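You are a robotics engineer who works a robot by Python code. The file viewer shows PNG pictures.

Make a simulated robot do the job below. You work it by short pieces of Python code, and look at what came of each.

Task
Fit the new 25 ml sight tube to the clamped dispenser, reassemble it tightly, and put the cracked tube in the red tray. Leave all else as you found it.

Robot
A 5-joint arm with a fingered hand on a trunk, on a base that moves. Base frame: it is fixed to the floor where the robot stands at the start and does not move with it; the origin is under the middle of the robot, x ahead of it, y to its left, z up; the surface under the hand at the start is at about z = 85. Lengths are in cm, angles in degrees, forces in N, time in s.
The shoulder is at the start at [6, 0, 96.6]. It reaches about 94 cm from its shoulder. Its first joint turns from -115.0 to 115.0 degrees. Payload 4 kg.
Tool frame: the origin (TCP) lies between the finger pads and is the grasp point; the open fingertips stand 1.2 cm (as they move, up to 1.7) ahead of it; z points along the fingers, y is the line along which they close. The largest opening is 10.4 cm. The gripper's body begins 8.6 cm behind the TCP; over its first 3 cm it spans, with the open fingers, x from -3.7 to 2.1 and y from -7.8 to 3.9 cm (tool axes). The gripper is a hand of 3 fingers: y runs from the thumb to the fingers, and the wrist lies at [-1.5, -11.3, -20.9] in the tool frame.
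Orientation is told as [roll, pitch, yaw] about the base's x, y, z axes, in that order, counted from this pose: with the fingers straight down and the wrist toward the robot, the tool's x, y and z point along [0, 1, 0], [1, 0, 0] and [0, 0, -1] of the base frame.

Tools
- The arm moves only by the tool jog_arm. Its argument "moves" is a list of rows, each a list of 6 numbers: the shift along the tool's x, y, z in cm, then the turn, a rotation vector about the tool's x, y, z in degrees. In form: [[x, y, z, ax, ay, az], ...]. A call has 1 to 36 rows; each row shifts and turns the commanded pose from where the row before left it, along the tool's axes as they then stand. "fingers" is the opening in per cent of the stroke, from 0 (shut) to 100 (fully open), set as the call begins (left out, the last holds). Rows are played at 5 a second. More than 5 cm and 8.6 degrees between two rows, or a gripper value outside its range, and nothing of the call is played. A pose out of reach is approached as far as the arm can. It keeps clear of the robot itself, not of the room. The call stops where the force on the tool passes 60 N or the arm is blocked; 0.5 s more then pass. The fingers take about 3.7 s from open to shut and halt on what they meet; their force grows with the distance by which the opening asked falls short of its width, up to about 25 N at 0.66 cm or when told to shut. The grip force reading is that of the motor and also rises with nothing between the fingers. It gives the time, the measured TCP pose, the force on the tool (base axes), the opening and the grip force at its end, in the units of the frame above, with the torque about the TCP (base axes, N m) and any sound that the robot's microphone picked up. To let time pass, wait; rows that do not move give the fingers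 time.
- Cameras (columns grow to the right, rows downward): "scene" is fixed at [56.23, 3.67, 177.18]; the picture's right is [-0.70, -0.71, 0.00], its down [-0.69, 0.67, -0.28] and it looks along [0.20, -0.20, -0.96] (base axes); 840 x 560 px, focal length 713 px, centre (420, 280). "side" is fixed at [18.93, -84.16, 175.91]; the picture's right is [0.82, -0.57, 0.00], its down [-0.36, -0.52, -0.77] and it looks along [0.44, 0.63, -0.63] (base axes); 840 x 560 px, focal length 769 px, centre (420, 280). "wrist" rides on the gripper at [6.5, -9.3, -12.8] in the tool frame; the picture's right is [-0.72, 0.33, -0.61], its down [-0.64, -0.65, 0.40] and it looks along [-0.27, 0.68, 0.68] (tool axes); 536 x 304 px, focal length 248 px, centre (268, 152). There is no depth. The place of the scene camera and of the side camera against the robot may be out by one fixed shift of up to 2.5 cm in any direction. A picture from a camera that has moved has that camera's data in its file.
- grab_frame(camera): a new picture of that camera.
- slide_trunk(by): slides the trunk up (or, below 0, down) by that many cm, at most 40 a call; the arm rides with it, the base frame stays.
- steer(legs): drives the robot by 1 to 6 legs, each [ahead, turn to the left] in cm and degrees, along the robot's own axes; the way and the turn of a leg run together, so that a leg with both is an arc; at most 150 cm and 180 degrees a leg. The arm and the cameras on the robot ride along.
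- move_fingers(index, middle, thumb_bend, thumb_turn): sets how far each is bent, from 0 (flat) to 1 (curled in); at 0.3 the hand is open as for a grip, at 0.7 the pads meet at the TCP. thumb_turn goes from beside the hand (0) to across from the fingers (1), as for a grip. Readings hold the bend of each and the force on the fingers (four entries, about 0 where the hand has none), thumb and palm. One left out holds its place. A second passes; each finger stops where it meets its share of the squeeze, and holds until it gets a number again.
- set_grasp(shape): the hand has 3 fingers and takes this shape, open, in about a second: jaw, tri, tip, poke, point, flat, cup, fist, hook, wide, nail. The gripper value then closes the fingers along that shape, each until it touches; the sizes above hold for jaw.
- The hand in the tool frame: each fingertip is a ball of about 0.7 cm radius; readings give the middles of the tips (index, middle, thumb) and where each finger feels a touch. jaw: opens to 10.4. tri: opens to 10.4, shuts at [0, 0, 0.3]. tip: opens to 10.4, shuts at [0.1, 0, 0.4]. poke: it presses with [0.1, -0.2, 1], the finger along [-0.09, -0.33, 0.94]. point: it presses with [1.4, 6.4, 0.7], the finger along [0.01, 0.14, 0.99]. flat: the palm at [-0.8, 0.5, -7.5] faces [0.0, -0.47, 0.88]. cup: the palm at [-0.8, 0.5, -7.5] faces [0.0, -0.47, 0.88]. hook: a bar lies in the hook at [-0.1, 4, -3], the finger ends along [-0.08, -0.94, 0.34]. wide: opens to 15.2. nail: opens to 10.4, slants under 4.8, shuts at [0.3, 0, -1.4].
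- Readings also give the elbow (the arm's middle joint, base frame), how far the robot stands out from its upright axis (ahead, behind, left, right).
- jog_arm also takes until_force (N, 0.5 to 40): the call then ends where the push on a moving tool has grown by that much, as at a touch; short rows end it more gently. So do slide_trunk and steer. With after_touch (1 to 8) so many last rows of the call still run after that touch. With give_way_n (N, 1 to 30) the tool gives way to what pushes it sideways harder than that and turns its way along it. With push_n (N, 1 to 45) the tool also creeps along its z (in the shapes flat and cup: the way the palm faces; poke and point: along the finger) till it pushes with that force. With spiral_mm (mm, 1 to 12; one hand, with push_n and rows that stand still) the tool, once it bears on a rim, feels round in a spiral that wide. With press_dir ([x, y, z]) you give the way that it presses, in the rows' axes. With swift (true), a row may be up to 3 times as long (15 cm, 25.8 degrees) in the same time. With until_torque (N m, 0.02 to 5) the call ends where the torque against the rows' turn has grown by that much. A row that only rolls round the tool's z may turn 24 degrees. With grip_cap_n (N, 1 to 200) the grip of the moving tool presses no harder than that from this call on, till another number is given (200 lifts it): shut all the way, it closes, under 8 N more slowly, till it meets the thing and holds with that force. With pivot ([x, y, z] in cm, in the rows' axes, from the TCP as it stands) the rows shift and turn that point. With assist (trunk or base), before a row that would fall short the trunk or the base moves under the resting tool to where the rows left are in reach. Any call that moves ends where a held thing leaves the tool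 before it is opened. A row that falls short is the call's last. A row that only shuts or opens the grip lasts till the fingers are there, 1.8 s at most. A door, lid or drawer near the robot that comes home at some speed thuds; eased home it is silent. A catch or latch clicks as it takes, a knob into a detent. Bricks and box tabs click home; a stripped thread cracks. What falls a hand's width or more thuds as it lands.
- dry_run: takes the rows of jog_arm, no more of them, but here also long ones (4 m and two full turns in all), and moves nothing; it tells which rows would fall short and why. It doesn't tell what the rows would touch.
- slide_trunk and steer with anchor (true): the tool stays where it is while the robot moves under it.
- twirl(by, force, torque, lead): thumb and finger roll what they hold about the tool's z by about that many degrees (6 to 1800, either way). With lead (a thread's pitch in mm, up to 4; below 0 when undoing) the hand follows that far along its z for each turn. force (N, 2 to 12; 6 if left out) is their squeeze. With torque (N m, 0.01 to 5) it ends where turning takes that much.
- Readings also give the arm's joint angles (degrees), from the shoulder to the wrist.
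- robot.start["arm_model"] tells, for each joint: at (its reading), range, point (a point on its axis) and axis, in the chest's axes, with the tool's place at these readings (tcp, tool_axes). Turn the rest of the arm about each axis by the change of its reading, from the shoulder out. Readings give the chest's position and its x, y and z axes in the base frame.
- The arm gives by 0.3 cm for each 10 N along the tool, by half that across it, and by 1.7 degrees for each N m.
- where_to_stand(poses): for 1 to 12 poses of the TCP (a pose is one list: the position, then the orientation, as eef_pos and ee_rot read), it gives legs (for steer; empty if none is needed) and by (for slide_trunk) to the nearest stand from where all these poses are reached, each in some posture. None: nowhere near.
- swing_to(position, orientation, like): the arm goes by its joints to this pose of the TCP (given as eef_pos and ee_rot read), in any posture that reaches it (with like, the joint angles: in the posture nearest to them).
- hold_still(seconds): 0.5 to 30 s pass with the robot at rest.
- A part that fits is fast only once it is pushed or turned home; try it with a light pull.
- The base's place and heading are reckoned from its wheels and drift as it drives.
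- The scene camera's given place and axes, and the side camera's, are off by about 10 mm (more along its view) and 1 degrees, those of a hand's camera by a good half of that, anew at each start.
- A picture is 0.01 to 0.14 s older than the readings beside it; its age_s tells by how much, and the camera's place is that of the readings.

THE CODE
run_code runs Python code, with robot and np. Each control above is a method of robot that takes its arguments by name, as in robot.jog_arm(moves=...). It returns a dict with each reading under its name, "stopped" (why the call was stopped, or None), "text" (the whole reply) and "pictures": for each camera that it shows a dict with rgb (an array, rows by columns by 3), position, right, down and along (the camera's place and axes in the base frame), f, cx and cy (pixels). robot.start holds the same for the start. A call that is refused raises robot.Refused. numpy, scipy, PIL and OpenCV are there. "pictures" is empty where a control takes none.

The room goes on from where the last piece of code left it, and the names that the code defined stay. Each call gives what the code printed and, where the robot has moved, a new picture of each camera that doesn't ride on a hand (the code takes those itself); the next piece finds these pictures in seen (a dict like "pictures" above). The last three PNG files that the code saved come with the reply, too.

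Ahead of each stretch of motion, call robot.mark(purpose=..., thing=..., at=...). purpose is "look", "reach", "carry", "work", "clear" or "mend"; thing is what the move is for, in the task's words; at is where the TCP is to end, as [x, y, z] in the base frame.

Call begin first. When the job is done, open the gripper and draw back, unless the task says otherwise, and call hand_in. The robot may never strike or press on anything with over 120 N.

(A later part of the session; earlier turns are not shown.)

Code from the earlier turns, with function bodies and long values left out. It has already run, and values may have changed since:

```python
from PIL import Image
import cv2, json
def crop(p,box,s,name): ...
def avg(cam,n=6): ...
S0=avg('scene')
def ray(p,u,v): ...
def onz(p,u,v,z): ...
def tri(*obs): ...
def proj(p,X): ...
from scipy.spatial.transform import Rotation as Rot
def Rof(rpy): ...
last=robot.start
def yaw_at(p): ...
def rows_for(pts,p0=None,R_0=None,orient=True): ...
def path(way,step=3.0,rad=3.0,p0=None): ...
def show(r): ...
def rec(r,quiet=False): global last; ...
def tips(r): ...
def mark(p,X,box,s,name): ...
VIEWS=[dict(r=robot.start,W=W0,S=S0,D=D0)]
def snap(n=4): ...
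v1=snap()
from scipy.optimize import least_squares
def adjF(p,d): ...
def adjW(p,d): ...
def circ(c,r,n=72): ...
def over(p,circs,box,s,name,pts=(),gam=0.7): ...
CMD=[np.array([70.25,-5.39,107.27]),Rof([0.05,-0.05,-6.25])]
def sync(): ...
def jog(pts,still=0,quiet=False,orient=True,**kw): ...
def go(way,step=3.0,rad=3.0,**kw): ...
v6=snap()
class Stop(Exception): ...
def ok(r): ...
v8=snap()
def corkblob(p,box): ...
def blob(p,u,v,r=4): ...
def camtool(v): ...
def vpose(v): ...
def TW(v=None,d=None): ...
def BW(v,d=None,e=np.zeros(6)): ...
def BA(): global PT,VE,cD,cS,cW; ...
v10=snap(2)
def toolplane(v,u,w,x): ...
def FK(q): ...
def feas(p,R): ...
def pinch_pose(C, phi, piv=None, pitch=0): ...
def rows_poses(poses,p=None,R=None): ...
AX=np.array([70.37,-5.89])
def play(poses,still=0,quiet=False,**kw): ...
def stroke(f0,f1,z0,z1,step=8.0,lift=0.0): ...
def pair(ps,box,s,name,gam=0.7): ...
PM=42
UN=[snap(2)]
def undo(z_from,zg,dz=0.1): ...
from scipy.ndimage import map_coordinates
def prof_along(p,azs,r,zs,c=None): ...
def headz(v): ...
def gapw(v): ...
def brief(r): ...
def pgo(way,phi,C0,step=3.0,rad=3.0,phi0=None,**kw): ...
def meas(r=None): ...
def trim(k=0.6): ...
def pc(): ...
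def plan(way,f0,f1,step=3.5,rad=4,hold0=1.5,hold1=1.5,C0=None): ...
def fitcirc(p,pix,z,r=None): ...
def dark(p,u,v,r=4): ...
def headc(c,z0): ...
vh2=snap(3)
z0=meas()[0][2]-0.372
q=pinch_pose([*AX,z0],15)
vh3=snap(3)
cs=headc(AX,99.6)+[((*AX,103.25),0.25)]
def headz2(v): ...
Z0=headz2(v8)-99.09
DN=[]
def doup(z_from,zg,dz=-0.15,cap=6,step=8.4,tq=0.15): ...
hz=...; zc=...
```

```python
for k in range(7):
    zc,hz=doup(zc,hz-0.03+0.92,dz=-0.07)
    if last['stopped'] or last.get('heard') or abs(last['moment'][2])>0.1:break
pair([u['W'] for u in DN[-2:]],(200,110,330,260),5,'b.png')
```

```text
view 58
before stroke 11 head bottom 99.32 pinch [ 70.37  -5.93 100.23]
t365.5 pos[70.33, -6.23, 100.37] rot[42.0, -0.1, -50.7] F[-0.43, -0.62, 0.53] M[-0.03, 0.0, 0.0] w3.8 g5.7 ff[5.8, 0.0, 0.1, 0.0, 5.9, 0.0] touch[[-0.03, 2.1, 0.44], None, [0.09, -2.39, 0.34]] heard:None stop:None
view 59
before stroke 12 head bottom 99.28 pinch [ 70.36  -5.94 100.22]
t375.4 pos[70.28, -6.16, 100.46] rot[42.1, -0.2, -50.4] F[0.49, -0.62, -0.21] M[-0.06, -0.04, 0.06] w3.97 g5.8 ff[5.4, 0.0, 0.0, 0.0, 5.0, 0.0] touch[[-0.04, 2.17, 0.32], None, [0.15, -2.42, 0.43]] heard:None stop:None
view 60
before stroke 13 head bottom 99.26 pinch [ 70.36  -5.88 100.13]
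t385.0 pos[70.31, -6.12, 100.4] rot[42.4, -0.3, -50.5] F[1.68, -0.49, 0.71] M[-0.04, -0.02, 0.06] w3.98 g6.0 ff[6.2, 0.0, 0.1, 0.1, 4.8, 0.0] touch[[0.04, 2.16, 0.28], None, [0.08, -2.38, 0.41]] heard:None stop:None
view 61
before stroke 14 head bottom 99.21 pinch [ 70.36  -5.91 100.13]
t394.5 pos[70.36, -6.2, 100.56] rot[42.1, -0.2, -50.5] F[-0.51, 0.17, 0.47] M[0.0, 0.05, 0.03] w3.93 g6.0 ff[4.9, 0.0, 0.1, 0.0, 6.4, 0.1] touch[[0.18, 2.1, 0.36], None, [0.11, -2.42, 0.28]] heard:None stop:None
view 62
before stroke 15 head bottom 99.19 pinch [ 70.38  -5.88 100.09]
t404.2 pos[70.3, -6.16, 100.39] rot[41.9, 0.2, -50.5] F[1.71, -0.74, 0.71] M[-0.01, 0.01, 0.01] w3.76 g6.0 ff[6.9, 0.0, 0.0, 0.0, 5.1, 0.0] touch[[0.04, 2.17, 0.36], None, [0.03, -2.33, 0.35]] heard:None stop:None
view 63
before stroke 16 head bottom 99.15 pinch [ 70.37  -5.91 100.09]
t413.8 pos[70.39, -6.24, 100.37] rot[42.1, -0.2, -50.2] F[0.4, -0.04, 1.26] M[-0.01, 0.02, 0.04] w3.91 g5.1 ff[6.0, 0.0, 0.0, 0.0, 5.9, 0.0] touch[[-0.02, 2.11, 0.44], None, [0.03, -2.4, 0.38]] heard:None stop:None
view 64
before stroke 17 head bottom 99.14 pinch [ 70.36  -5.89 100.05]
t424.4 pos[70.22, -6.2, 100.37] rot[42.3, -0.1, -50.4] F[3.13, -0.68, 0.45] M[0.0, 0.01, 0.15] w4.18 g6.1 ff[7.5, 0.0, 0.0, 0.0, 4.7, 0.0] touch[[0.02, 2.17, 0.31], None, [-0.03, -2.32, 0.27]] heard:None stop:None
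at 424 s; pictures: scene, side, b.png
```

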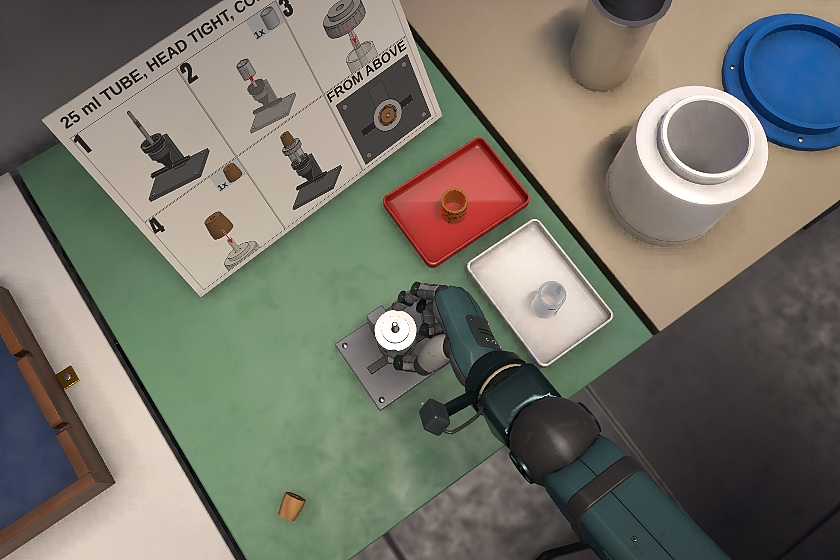

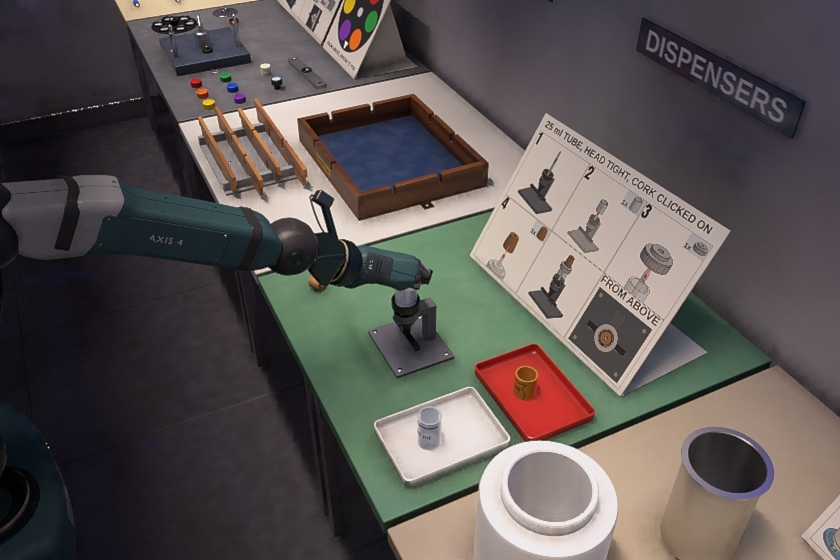

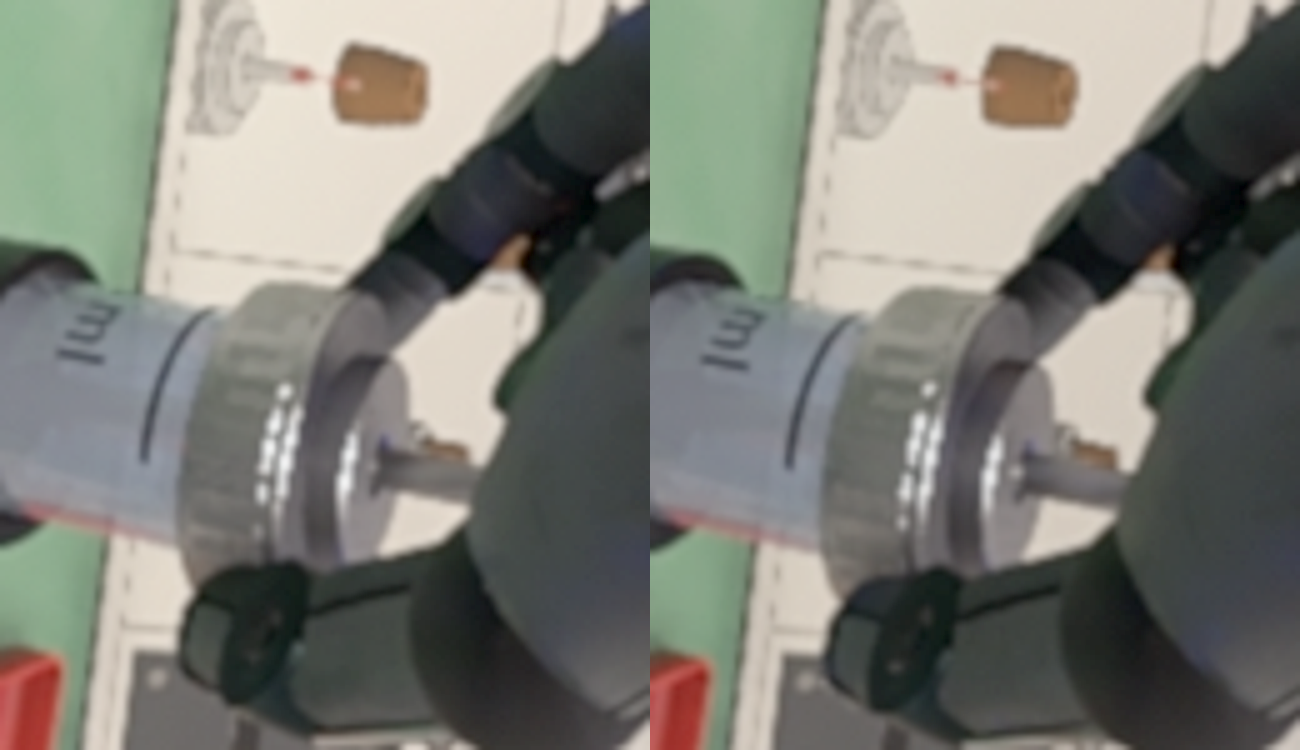

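```python
ok(play([],still=1,fingers=52,quiet=True))
ok(play(stroke(-PM,0,zc,99.92,8.4)));trim(0.5)
ok(play([],still=2,fingers=0,grip_cap_n=22))
vT0=snap(3);print(headz2(vT0)-Z0);zg=pc()[2]
play(stroke(0,-16,zg,zg,2.5),still=2,until_torque=0.48)
vT1=snap(3)
print(last['fingertips'])
pair([vT0['W'],vT1['W']],(200,140,320,260),6,'b.png');pair([v10['D'],vT0['D'],vT1['D']],(380,255,430,310),9,'a.png')
```

```text
t427.8 pos[70.38, -6.11, 100.32] rot[-0.1, 0.0, -6.6] F[0.2, 1.0, 0.6] M[-0.01, 0.0, 0.01] w5.35 g0.0 ff[0.1, 0.0, 0.0, 0.0, 0.0, 0.1] touchNone heard:None stop:None
trim [-0.06 -0.17 -0.  ] [-0.1   0.01 -0.12]
t430.0 pos[70.59, -6.17, 100.37] rot[0.1, 0.1, -6.7] F[-0.14, -0.25, 0.11] M[-0.02, 0.03, -0.09] w3.65 g22.1 ff[21.6, 0.1, 0.1, 0.0, 21.5, 0.0] touch[[0.16, 2.09, 0.36], None, [0.16, -2.45, 0.35]] heard:None stop:None
view 65
99.08
t433.5 pos[70.46, -6.04, 100.34] rot[15.8, -0.1, -27.4] F[-1.39, -5.2, 0.54] M[-0.08, -0.06, 0.21] w3.42 g21.6 ff[21.3, 0.0, 0.0, 0.0, 20.0, 0.0] touch[[0.06, 2.14, 0.4], None, [-0.07, -2.31, 0.29]] heard:None stop:None
view 66
[[0.01, 2.46, 0.35], [-0.94, -0.25, -5.85], [0.02, -2.81, 0.33]]
at 434 s; pictures: scene, side, b.png, a.png
```

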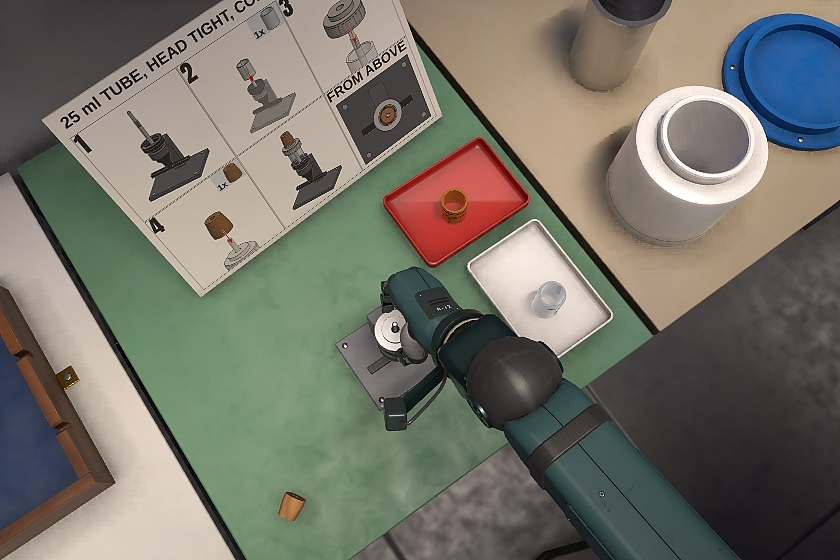

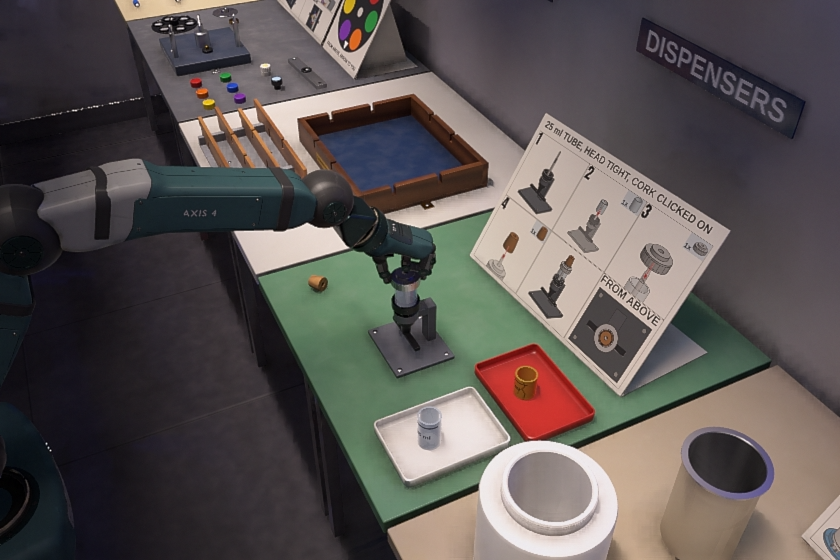

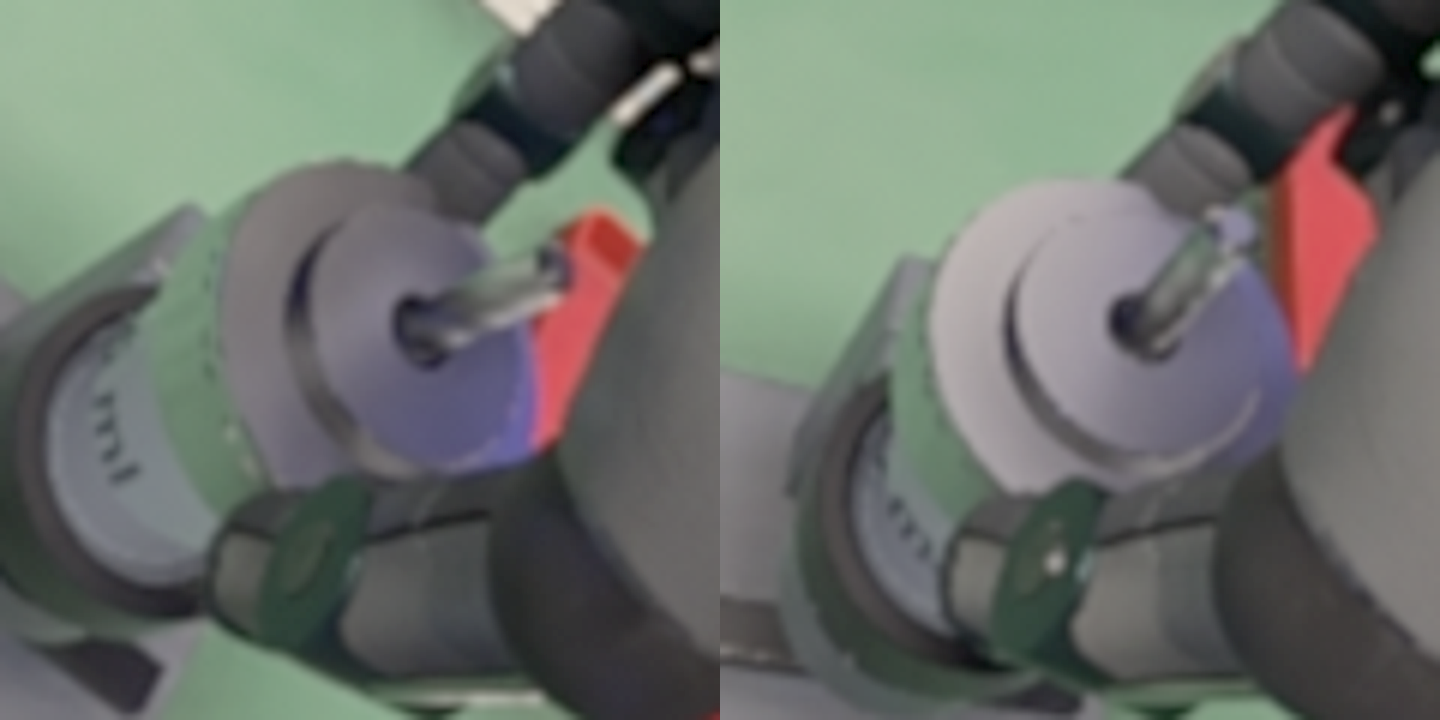

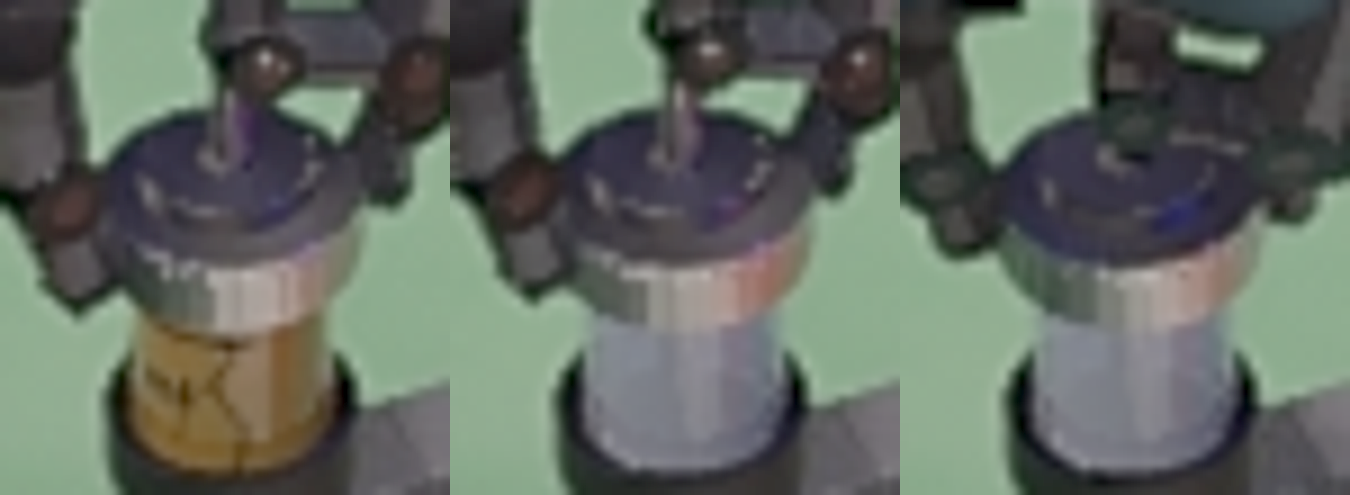

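```python
CMD[0]=CMD[0]+[0.02,0.10,0]
play(stroke(-16,-30,zg,zg,2.5),until_torque=0.3)
print(last['fingertips'])
if not last['stopped'] and last['moment'][2]<0.42:
    play(stroke(-30,-42,zg,zg,2.5),until_torque=max(0.08,0.5-last['moment'][2]));print(last['fingertips'])
vT2=snap(3)
pair([vT1['W'],vT2['W']],(200,140,320,260),6,'b.png')
```

```text
t436.3 pos[70.76, -5.73, 100.32] rot[30.1, -0.7, -41.8] F[9.4, 3.8, 0.1] M[-0.17, -0.14, 0.3] w3.29 g22.3 ff[22.7, 0.0, 0.1, 0.0, 16.6, 0.1] touch[[-0.21, 2.15, 0.4], None, [0.66, -2.17, 0.24]] heard:None stop:None
[[-0.17, 2.52, 0.38], [-0.94, -0.25, -5.85], [0.65, -2.54, 0.32]]
t438.0 pos[70.53, -5.54, 100.24] rot[42.2, 0.0, -50.1] F[9.6, 5.6, 4.8] M[0.01, 0.01, 0.3] w3.32 g22.6 ff[24.4, 0.0, 0.1, 0.0, 19.1, 0.0] touch[[0.16, 2.22, 0.42], None, [0.31, -2.09, 0.2]] heard:None stop:None
[[0.18, 2.52, 0.53], [-0.94, -0.25, -5.85], [0.35, -2.47, 0.32]]
view 67
at 438 s; pictures: scene, side, b.png
```

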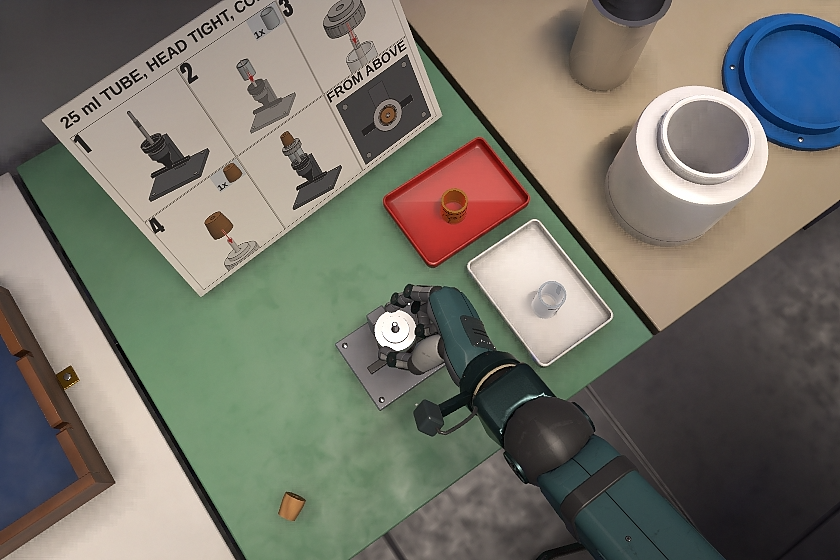

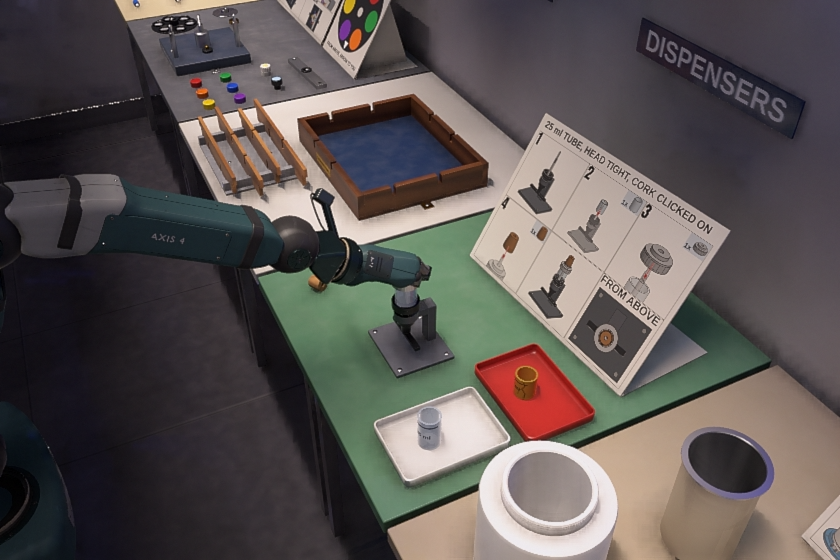

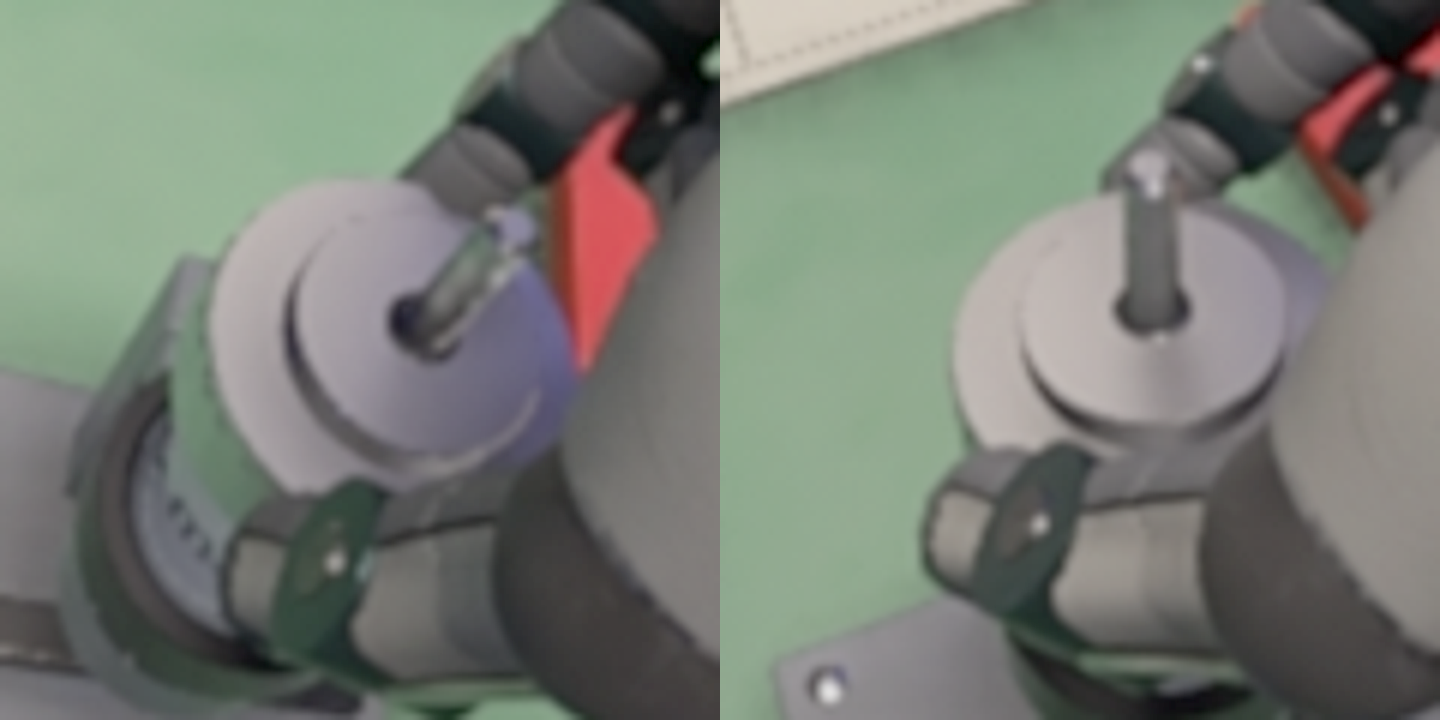

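```python
def unwrap(p,az,zs,r=2.25):
    A,Z=np.meshgrid(np.radians(az),zs);uv=proj(p,np.stack([AX[0]+r*np.cos(A),AX[1]+r*np.sin(A),Z],-1))
    return np.stack([map_coordinates(p['rgb'][...,k].astype(float),[uv[...,1]-.5,uv[...,0]-.5],order=3) for k in range(3)],-1)
from scipy.ndimage import gaussian_filter1d as gf
ids=[8,9,10,11,12,13,65,66]
az=np.arange(180,295,0.1);rows=[]
for i in ids:
    a=unwrap(adjF(VIEWS[i]['D'],cD),az,np.linspace(100.3,99.3,90));rows.append(np.clip(a*1.4,0,255));rows.append(np.zeros((6,len(az),3)))
    g=a[25:].mean((0,2));g=g-gf(g,60)
    sp={n:np.sum(g*np.hanning(len(g))*np.exp(-1j*n*np.radians(az))) for n in range(16,50,2)}
    print(i,[(n,int(abs(s)),round(-np.degrees(np.angle(s))/n,1)) for n,s in sorted(sp.items(),key=lambda t:-abs(t[1]))[:4]])
Image.fromarray(np.vstack(rows).astype(np.uint8)).save('a.png')
az=np.arange(80,200,0.1);rows=[]
for i in [3,9,10,12,13,65,66]:
    a=unwrap(BW(VIEWS[i]),az,np.linspace(100.5,99.1,110));a=128+(a-gf(a,90,axis=1))*5;rows.append(np.clip(a,0,255));rows.append(np.zeros((6,len(az),3)))
Image.fromarray(np.vstack(rows).astype(np.uint8)).save('b.png')
pair([S0,vT2['S']],(368,302,424,358),12,'c.png',gam=1.5)
```

```text
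8 [(22, 1666, np.float64(3.8)), (32, 1576, np.float64(-4.5)), (20, 1537, np.float64(-1.5)), (24, 1513, np.float64(-6.8))]
9 [(22, 1688, np.float64(3.8)), (32, 1626, np.float64(-4.5)), (20, 1564, np.float64(-1.5)), (24, 1540, np.float64(-6.8))]
10 [(32, 1709, np.float64(-4.4)), (34, 1480, np.float64(-0.6)), (22, 1472, np.float64(3.7)), (30, 1439, np.float64(3.6))]
11 [(32, 1364, np.float64(-4.4)), (22, 1342, np.float64(3.6)), (24, 1308, np.float64(-6.6)), (34, 1258, np.float64(-0.6))]
12 [(32, 1256, np.float64(-2.6)), (34, 1067, np.float64(0.6)), (30, 1041, np.float64(5.9)), (26, 924, np.float64(0.9))]
13 [(24, 1579, np.float64(4.5)), (22, 1473, np.float64(0.4)), (26, 1369, np.float64(-5.5)), (20, 1197, np.float64(-4.1))]
65 [(24, 1376, np.float64(0.2)), (22, 1260, np.float64(-4.8)), (32, 1175, np.float64(-0.1)), (26, 1116, np.float64(4.2))]
66 [(24, 1222, np.float64(-1.6)), (26, 1148, np.float64(2.5)), (28, 895, np.float64(5.7)), (22, 849, np.float64(-6.6))]
at 438 s; pictures: a.png, b.png, c.png
```

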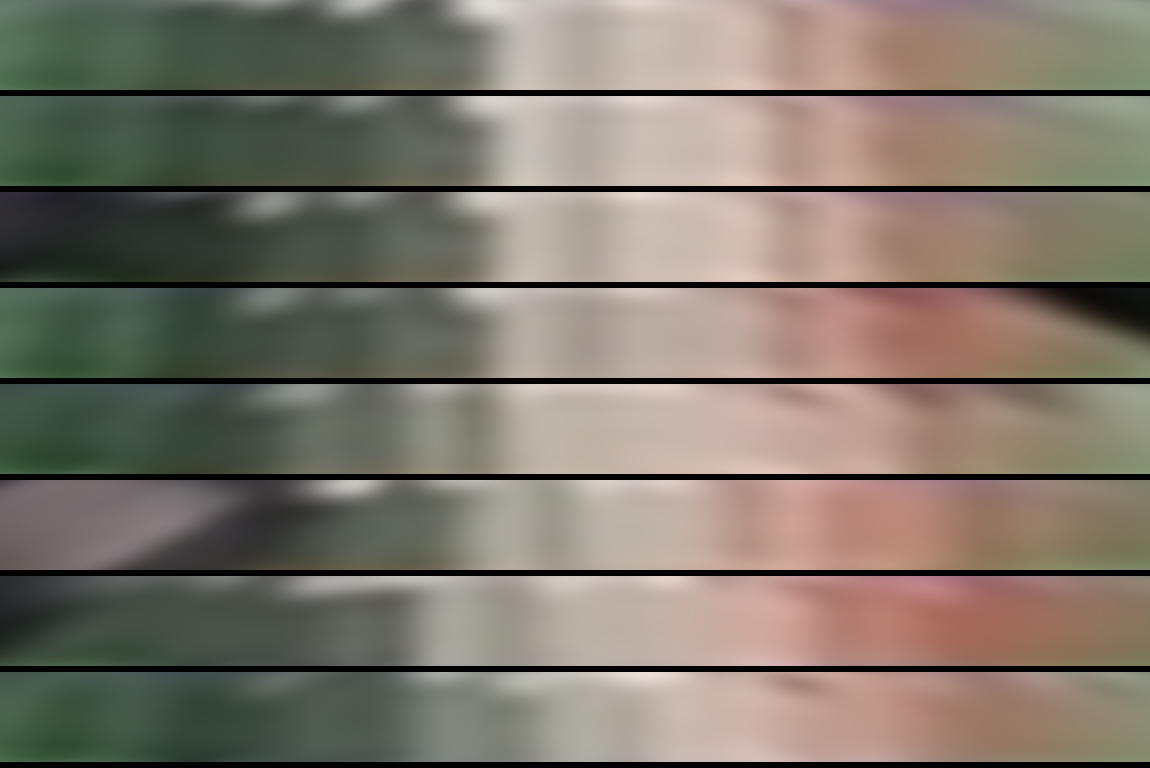

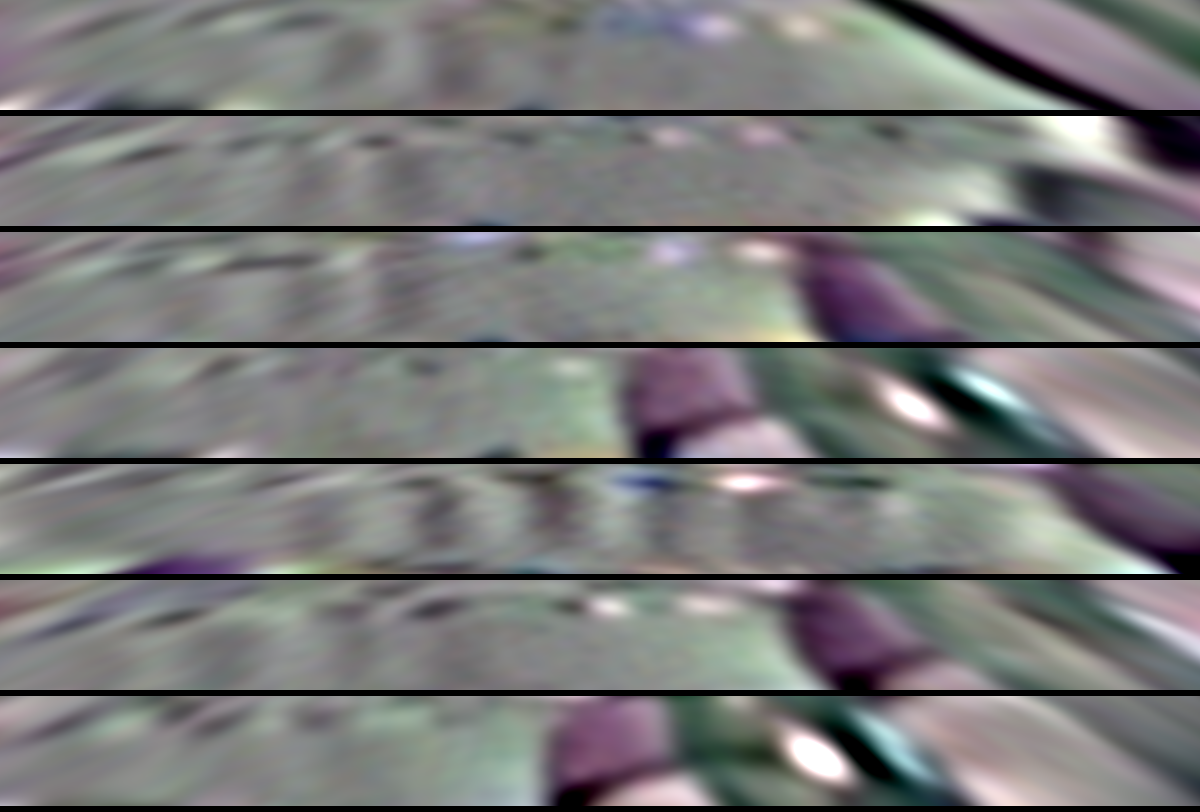

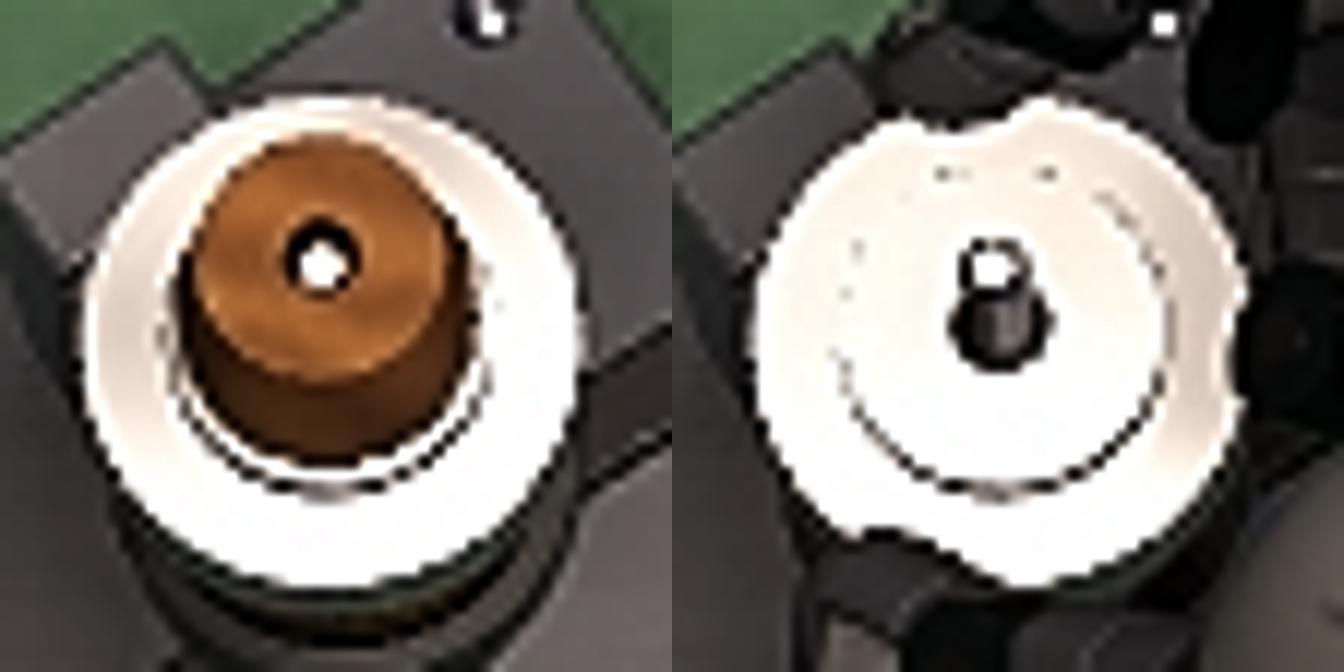

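```python
ok(play([],still=1,fingers=54));trim(0.5)
ok(play(stroke(-PM,0,zg,99.85,8.4)));trim(0.5)
vU=snap(3)
ok(play([],still=1,fingers=0,grip_cap_n=19))
vU0=snap(3);zg=pc()[2]
play(stroke(0,-10,zg,zg,4.0),until_torque=0.45)
vU1=snap(3);print(last['fingertips'])
def axtorque(r): 
    d=(meas(r)[0][:2]-AX)/100;f=r.get('mean force',r['ft_force']);return round(r['moment'][2]+d[0]*f[1]-d[1]*f[0],3)
print(axtorque(last))
def knurl(vs,name):
    az=np.arange(180,295,0.1);rows=[]
    for v in vs:
        a=unwrap(adjF(v['D'],cD),az,np.linspace(100.5,99.3,90));rows.append(np.clip(a*1.4,0,255));rows.append(np.zeros((6,len(az),3)))
    Image.fromarray(np.vstack(rows).astype(np.uint8)).save(name)
knurl([v10,vT0,vT1,vU,vU0,vU1],'a.png');pair([vU0['W'],vU1['W']],(200,140,320,260),6,'b.png')
```

```text
t439.9 pos[70.75, -5.35, 100.4] rot[42.3, -0.1, -49.8] F[0.8, -1.63, 0.1] M[0.02, 0.04, 0.02] w5.62 g0.1 ff[0.0, 0.0, 0.0, 0.0, 0.0, 0.0] touchNone heard:None stop:None
trim [0.51 0.75 0.18] [ 0.12 -0.29  0.53]
t442.6 pos[70.12, -6.34, 100.3] rot[-0.2, 0.3, -6.8] F[0.4, -0.4, -0.1] M[0.0, -0.02, 0.01] w5.62 g0.0 ff[0.1, 0.0, 0.1, 0.0, 0.1, 0.0] touchNone heard:None stop:None
trim [-0.37 -0.38  0.03] [-0.16  0.32 -0.32]
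view 68
t444.7 pos[70.14, -6.49, 100.11] rot[-0.2, 0.3, -6.9] F[-0.04, -0.56, -0.01] M[-0.02, -0.03, -0.11] w3.9 g19.3 ff[16.8, 0.0, 0.1, 0.0, 17.5, 0.1] touch[[0.2, 2.49, 0.42], None, [0.1, -2.09, 0.35]] heard:None stop:None
view 69
t446.2 pos[70.33, -6.21, 100.11] rot[9.8, -0.2, -20.2] F[-4.5, -6.1, 1.8] M[-0.02, 0.09, 0.25] w3.72 g19.0 ff[15.4, 0.1, 0.0, 0.1, 21.4, 0.0] touch[[-0.01, 2.14, 0.4], None, [-0.43, -2.11, 0.21]] heard:None stop:None
view 70
[[0.01, 2.64, 0.43], [-0.86, -0.29, -5.83], [-0.65, -2.59, 0.2]]
0.239
at 446 s; pictures: scene, side, a.png, b.png
```

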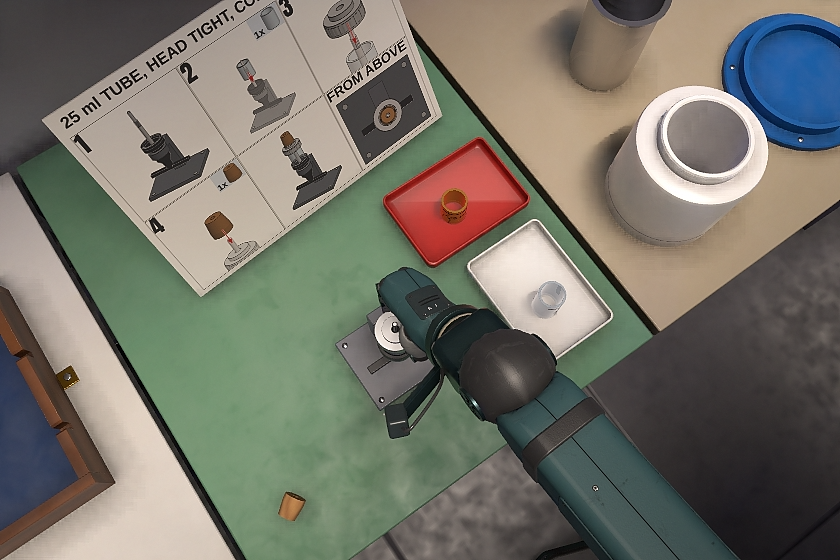

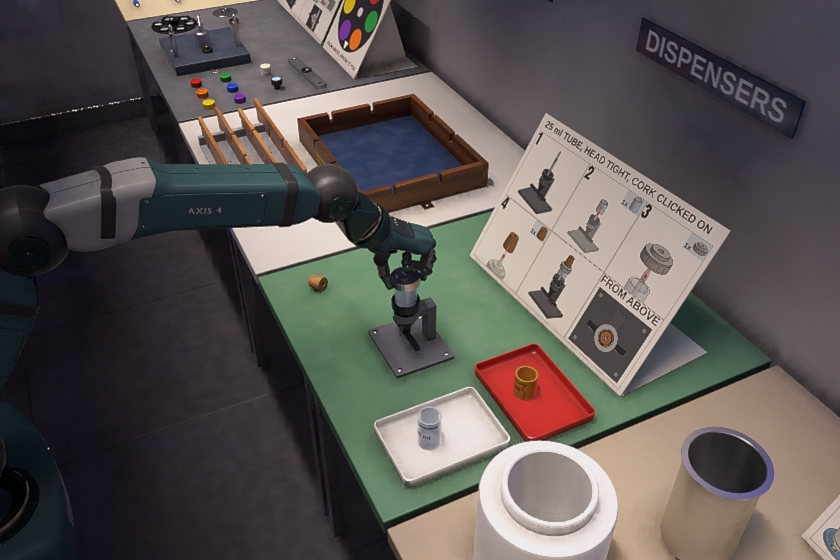

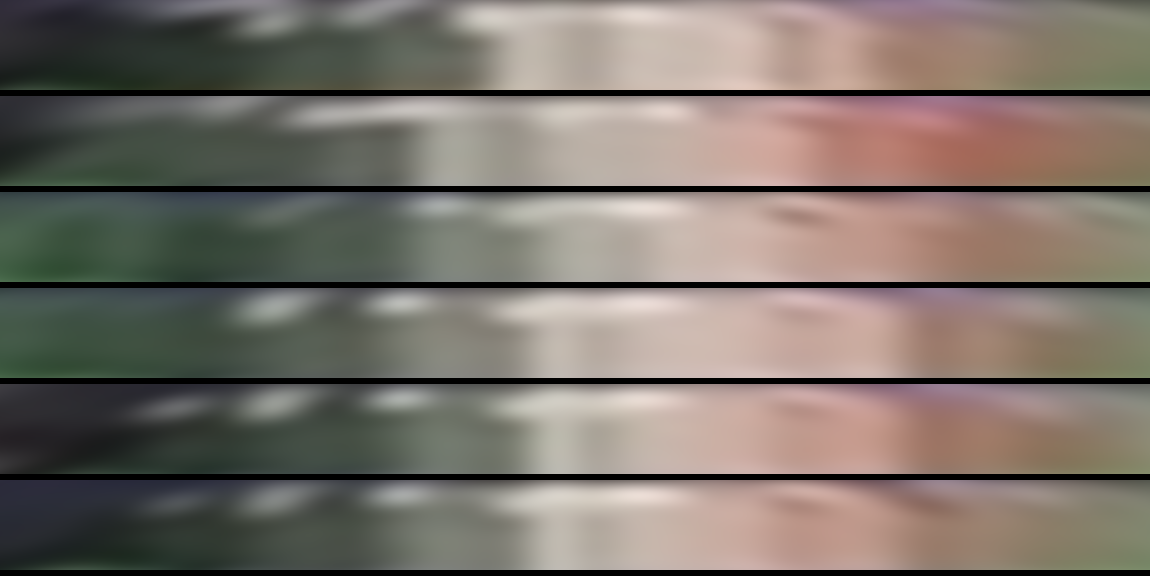

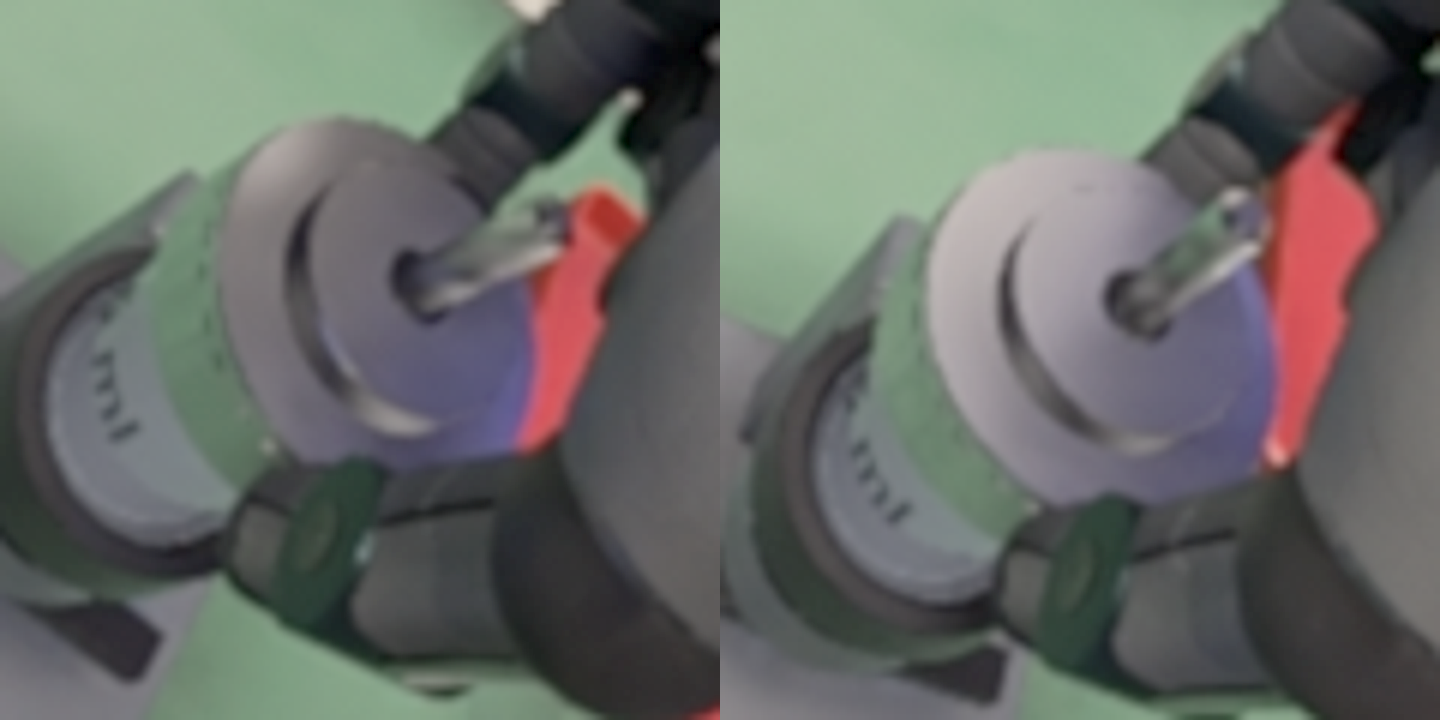

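```python
CMD[0]=CMD[0]+[0.06,0.12,0]
play(stroke(-10,-18,zg,zg,4.0),until_torque=0.24)
vU2=snap(3);print(last['fingertips'],axtorque(last))
knurl([v10,vT0,vT1,vU,vU1,vU2],'a.png');pair([vU1['W'],vU2['W']],(200,140,320,260),6,'b.png')
```

```text
t447.6 pos[70.12, -6.27, 100.23] rot[17.5, -0.2, -29.9] F[-6.5, -10.7, 1.9] M[-0.09, 0.06, 0.53] w3.58 g18.8 ff[16.8, 0.0, 0.1, 0.0, 25.2, 0.2] touch[[-0.06, 2.26, 0.41], None, [-0.5, -2.13, 0.34]] heard:None stop:None
view 71
[[0.05, 2.74, 0.42], [-0.86, -0.29, -5.83], [-0.64, -2.53, 0.16]] 0.531
at 448 s; pictures: scene, side, a.png, b.png
```

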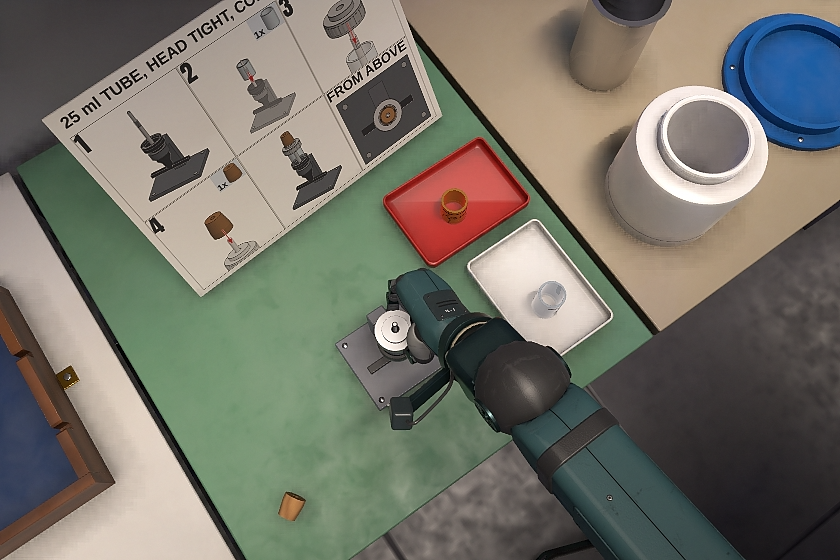

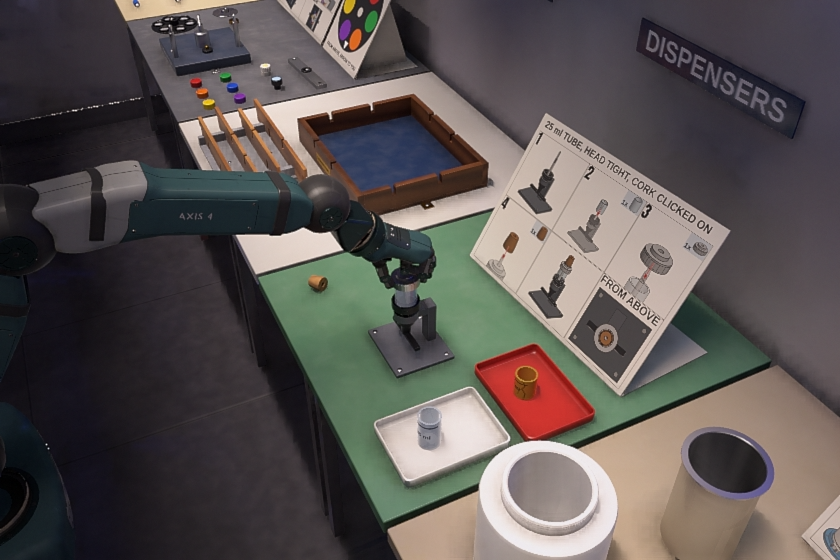

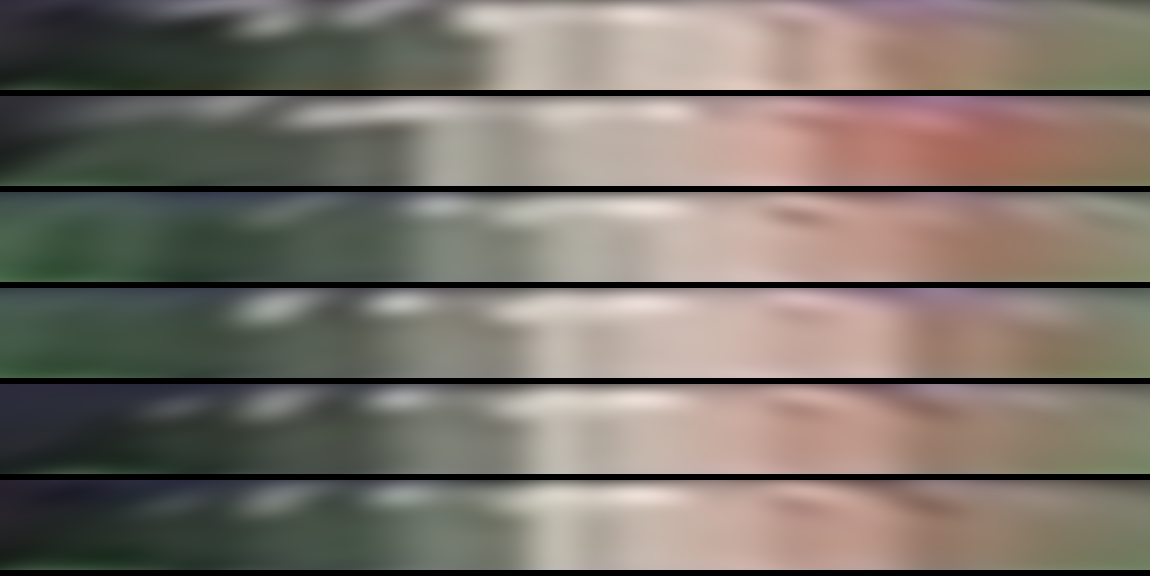

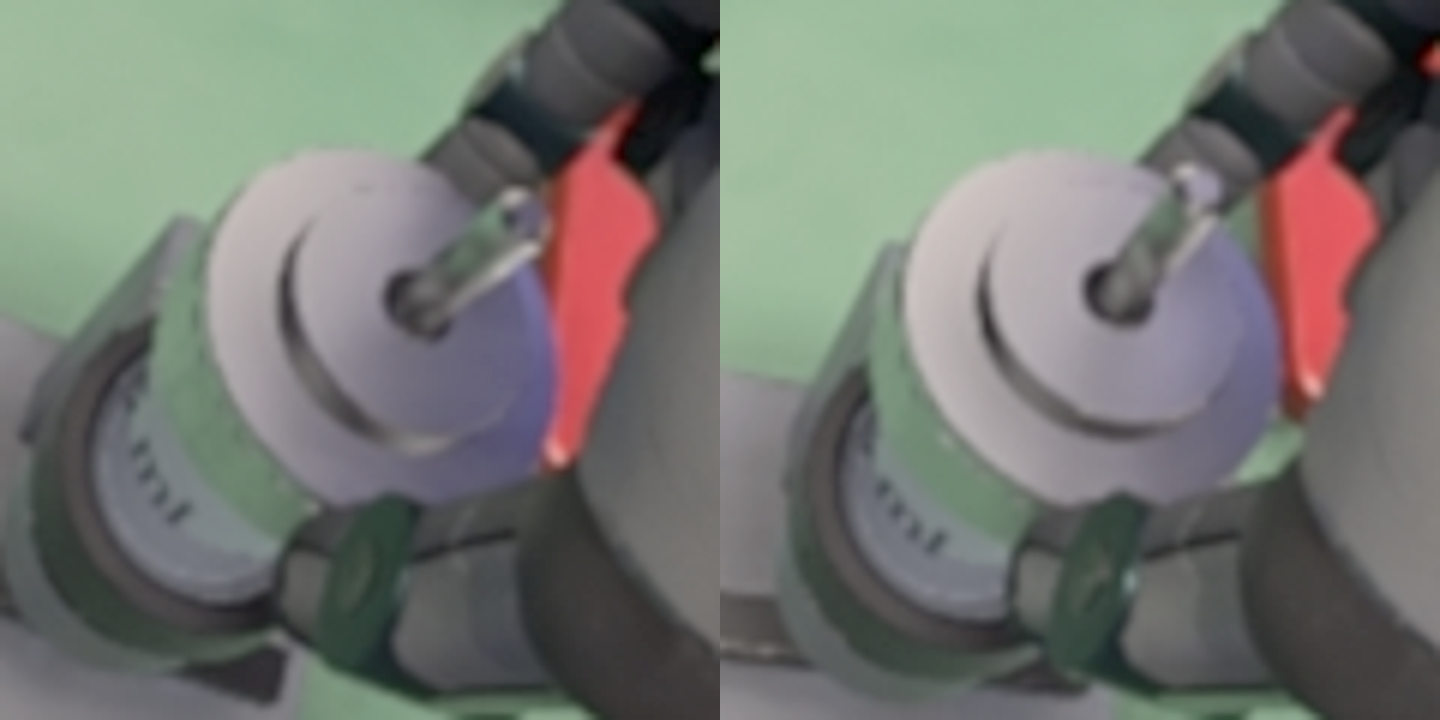

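```python
robot.mark(purpose='clear',thing='head of the dispenser',at=[*AX,105.5])
ok(play([],still=1,fingers=56));trim(0.5)
vR=snap(3);knurl([v10,vU2,vR],'c.png');print(headz2(vR)-Z0)
def cone_pts(b,a,L=2.75,r0=1.3,r1=1.08,n=48):
    a=np.array(a)/np.linalg.norm(a);u=np.cross(a,[0.3,0.1,1] if abs(a[2])<0.8 else [1,0,0]);u/=np.linalg.norm(u);w=np.cross(a,u)
    t=np.linspace(0,2*np.pi,n,endpoint=False)[:,None];ring=np.cos(t)*u+np.sin(t)*w
    return np.vstack([b+r0*ring,b+a*L+r1*ring])
def cork_outline(p,box,s=6):
    im=cv2.resize(p['rgb'][box[1]:box[3],box[0]:box[2]].astype(np.float32),None,fx=s,fy=s,interpolation=cv2.INTER_CUBIC)
    m=(im[...,0]>im[...,1]*0.98).astype(np.uint8);c=max(cv2.findContours(m,cv2.RETR_EXTERNAL,cv2.CHAIN_APPROX_NONE)[0],key=len)[:,0]
    return (c+.5)/s+box[:2]
DIRS=np.stack([np.cos(np.linspace(0,2*np.pi,36,endpoint=False)),np.sin(np.linspace(0,2*np.pi,36,endpoint=False))],0)
obs=[(adjF(vR['S'],cS),(270,485,315,528)),(adjF(vR['D'],cD),(303,270,333,297)),(BW(v6),(170,168,250,242))]
sup=[(cork_outline(p,b)@DIRS).max(0) for p,b in obs]
def axv(az,el): return np.array([np.cos(np.radians(az))*np.cos(np.radians(el)),np.sin(np.radians(az))*np.cos(np.radians(el)),np.sin(np.radians(el))])
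def res(x):
    X=cone_pts(x[:3],axv(x[3],x[4]),*x[5:8]);return np.concatenate([(proj(p,X)@DIRS).max(0)-s-x[8+i] for i,((p,b),s) in enumerate(zip(obs,sup))]+[x[8:]*2])
s=least_squares(res,[66.3,15,86.5,110,-4,2.75,1.3,1.08,0,0,0]);print(s.x.round(2),np.abs(s.fun).mean())
KB=s.x[:3];KA=axv(*s.x[3:5]);KDIM=s.x[5:8]
KC=KB+KA*1.45;print(KC)
def overpts(p,X,box,s,name,pts=(),gam=0.7):
    box=tuple(int(b) for b in box)
    im=np.array(Image.fromarray(p['rgb']).crop(box).resize((int((box[2]-box[0])*s),int((box[3]-box[1])*s)),Image.BICUBIC));im=(255*(im/255.)**gam).astype(np.uint8)
    for u,v in proj(p,X): cv2.circle(im,(int((u-box[0])*s),int((v-box[1])*s)),1,(0,255,255),-1)
    for Y in pts:
        u,v=proj(p,Y);cv2.circle(im,(int((u-box[0])*s),int((v-box[1])*s)),3,(255,0,0),-1)
    Image.fromarray(im).save(name)
overpts(obs[0][0],cone_pts(KB,KA,*KDIM),obs[0][1],14,'a.png',[KC]);overpts(obs[2][0],cone_pts(KB,KA,*KDIM),obs[2][1],9,'b.png',[KC])
```

```text
t449.2 pos[70.37, -6.36, 100.2] rot[17.5, -0.2, -29.9] F[-1.8, -4.12, 0.53] M[0.0, -0.02, 0.01] w6.0 g0.1 ff[0.1, 0.0, 0.0, 0.1, 0.0, 0.0] touchNone heard:None stop:None
trim [-0.07 -0.24 -0.  ] [-0.53  0.08  0.34]
view 72
99.11
[ 6.6390e+01  1.5060e+01  8.6450e+01  1.1317e+02 -6.1700e+00  2.5500e+00
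  1.3400e+00  1.1000e+00 -2.0000e-01  9.0000e-02 -9.0000e-02] 0.3351348143143287
[65.82435212 16.38764501 86.29789786]
at 449 s; pictures: scene, side, c.png, a.png, b.png
```

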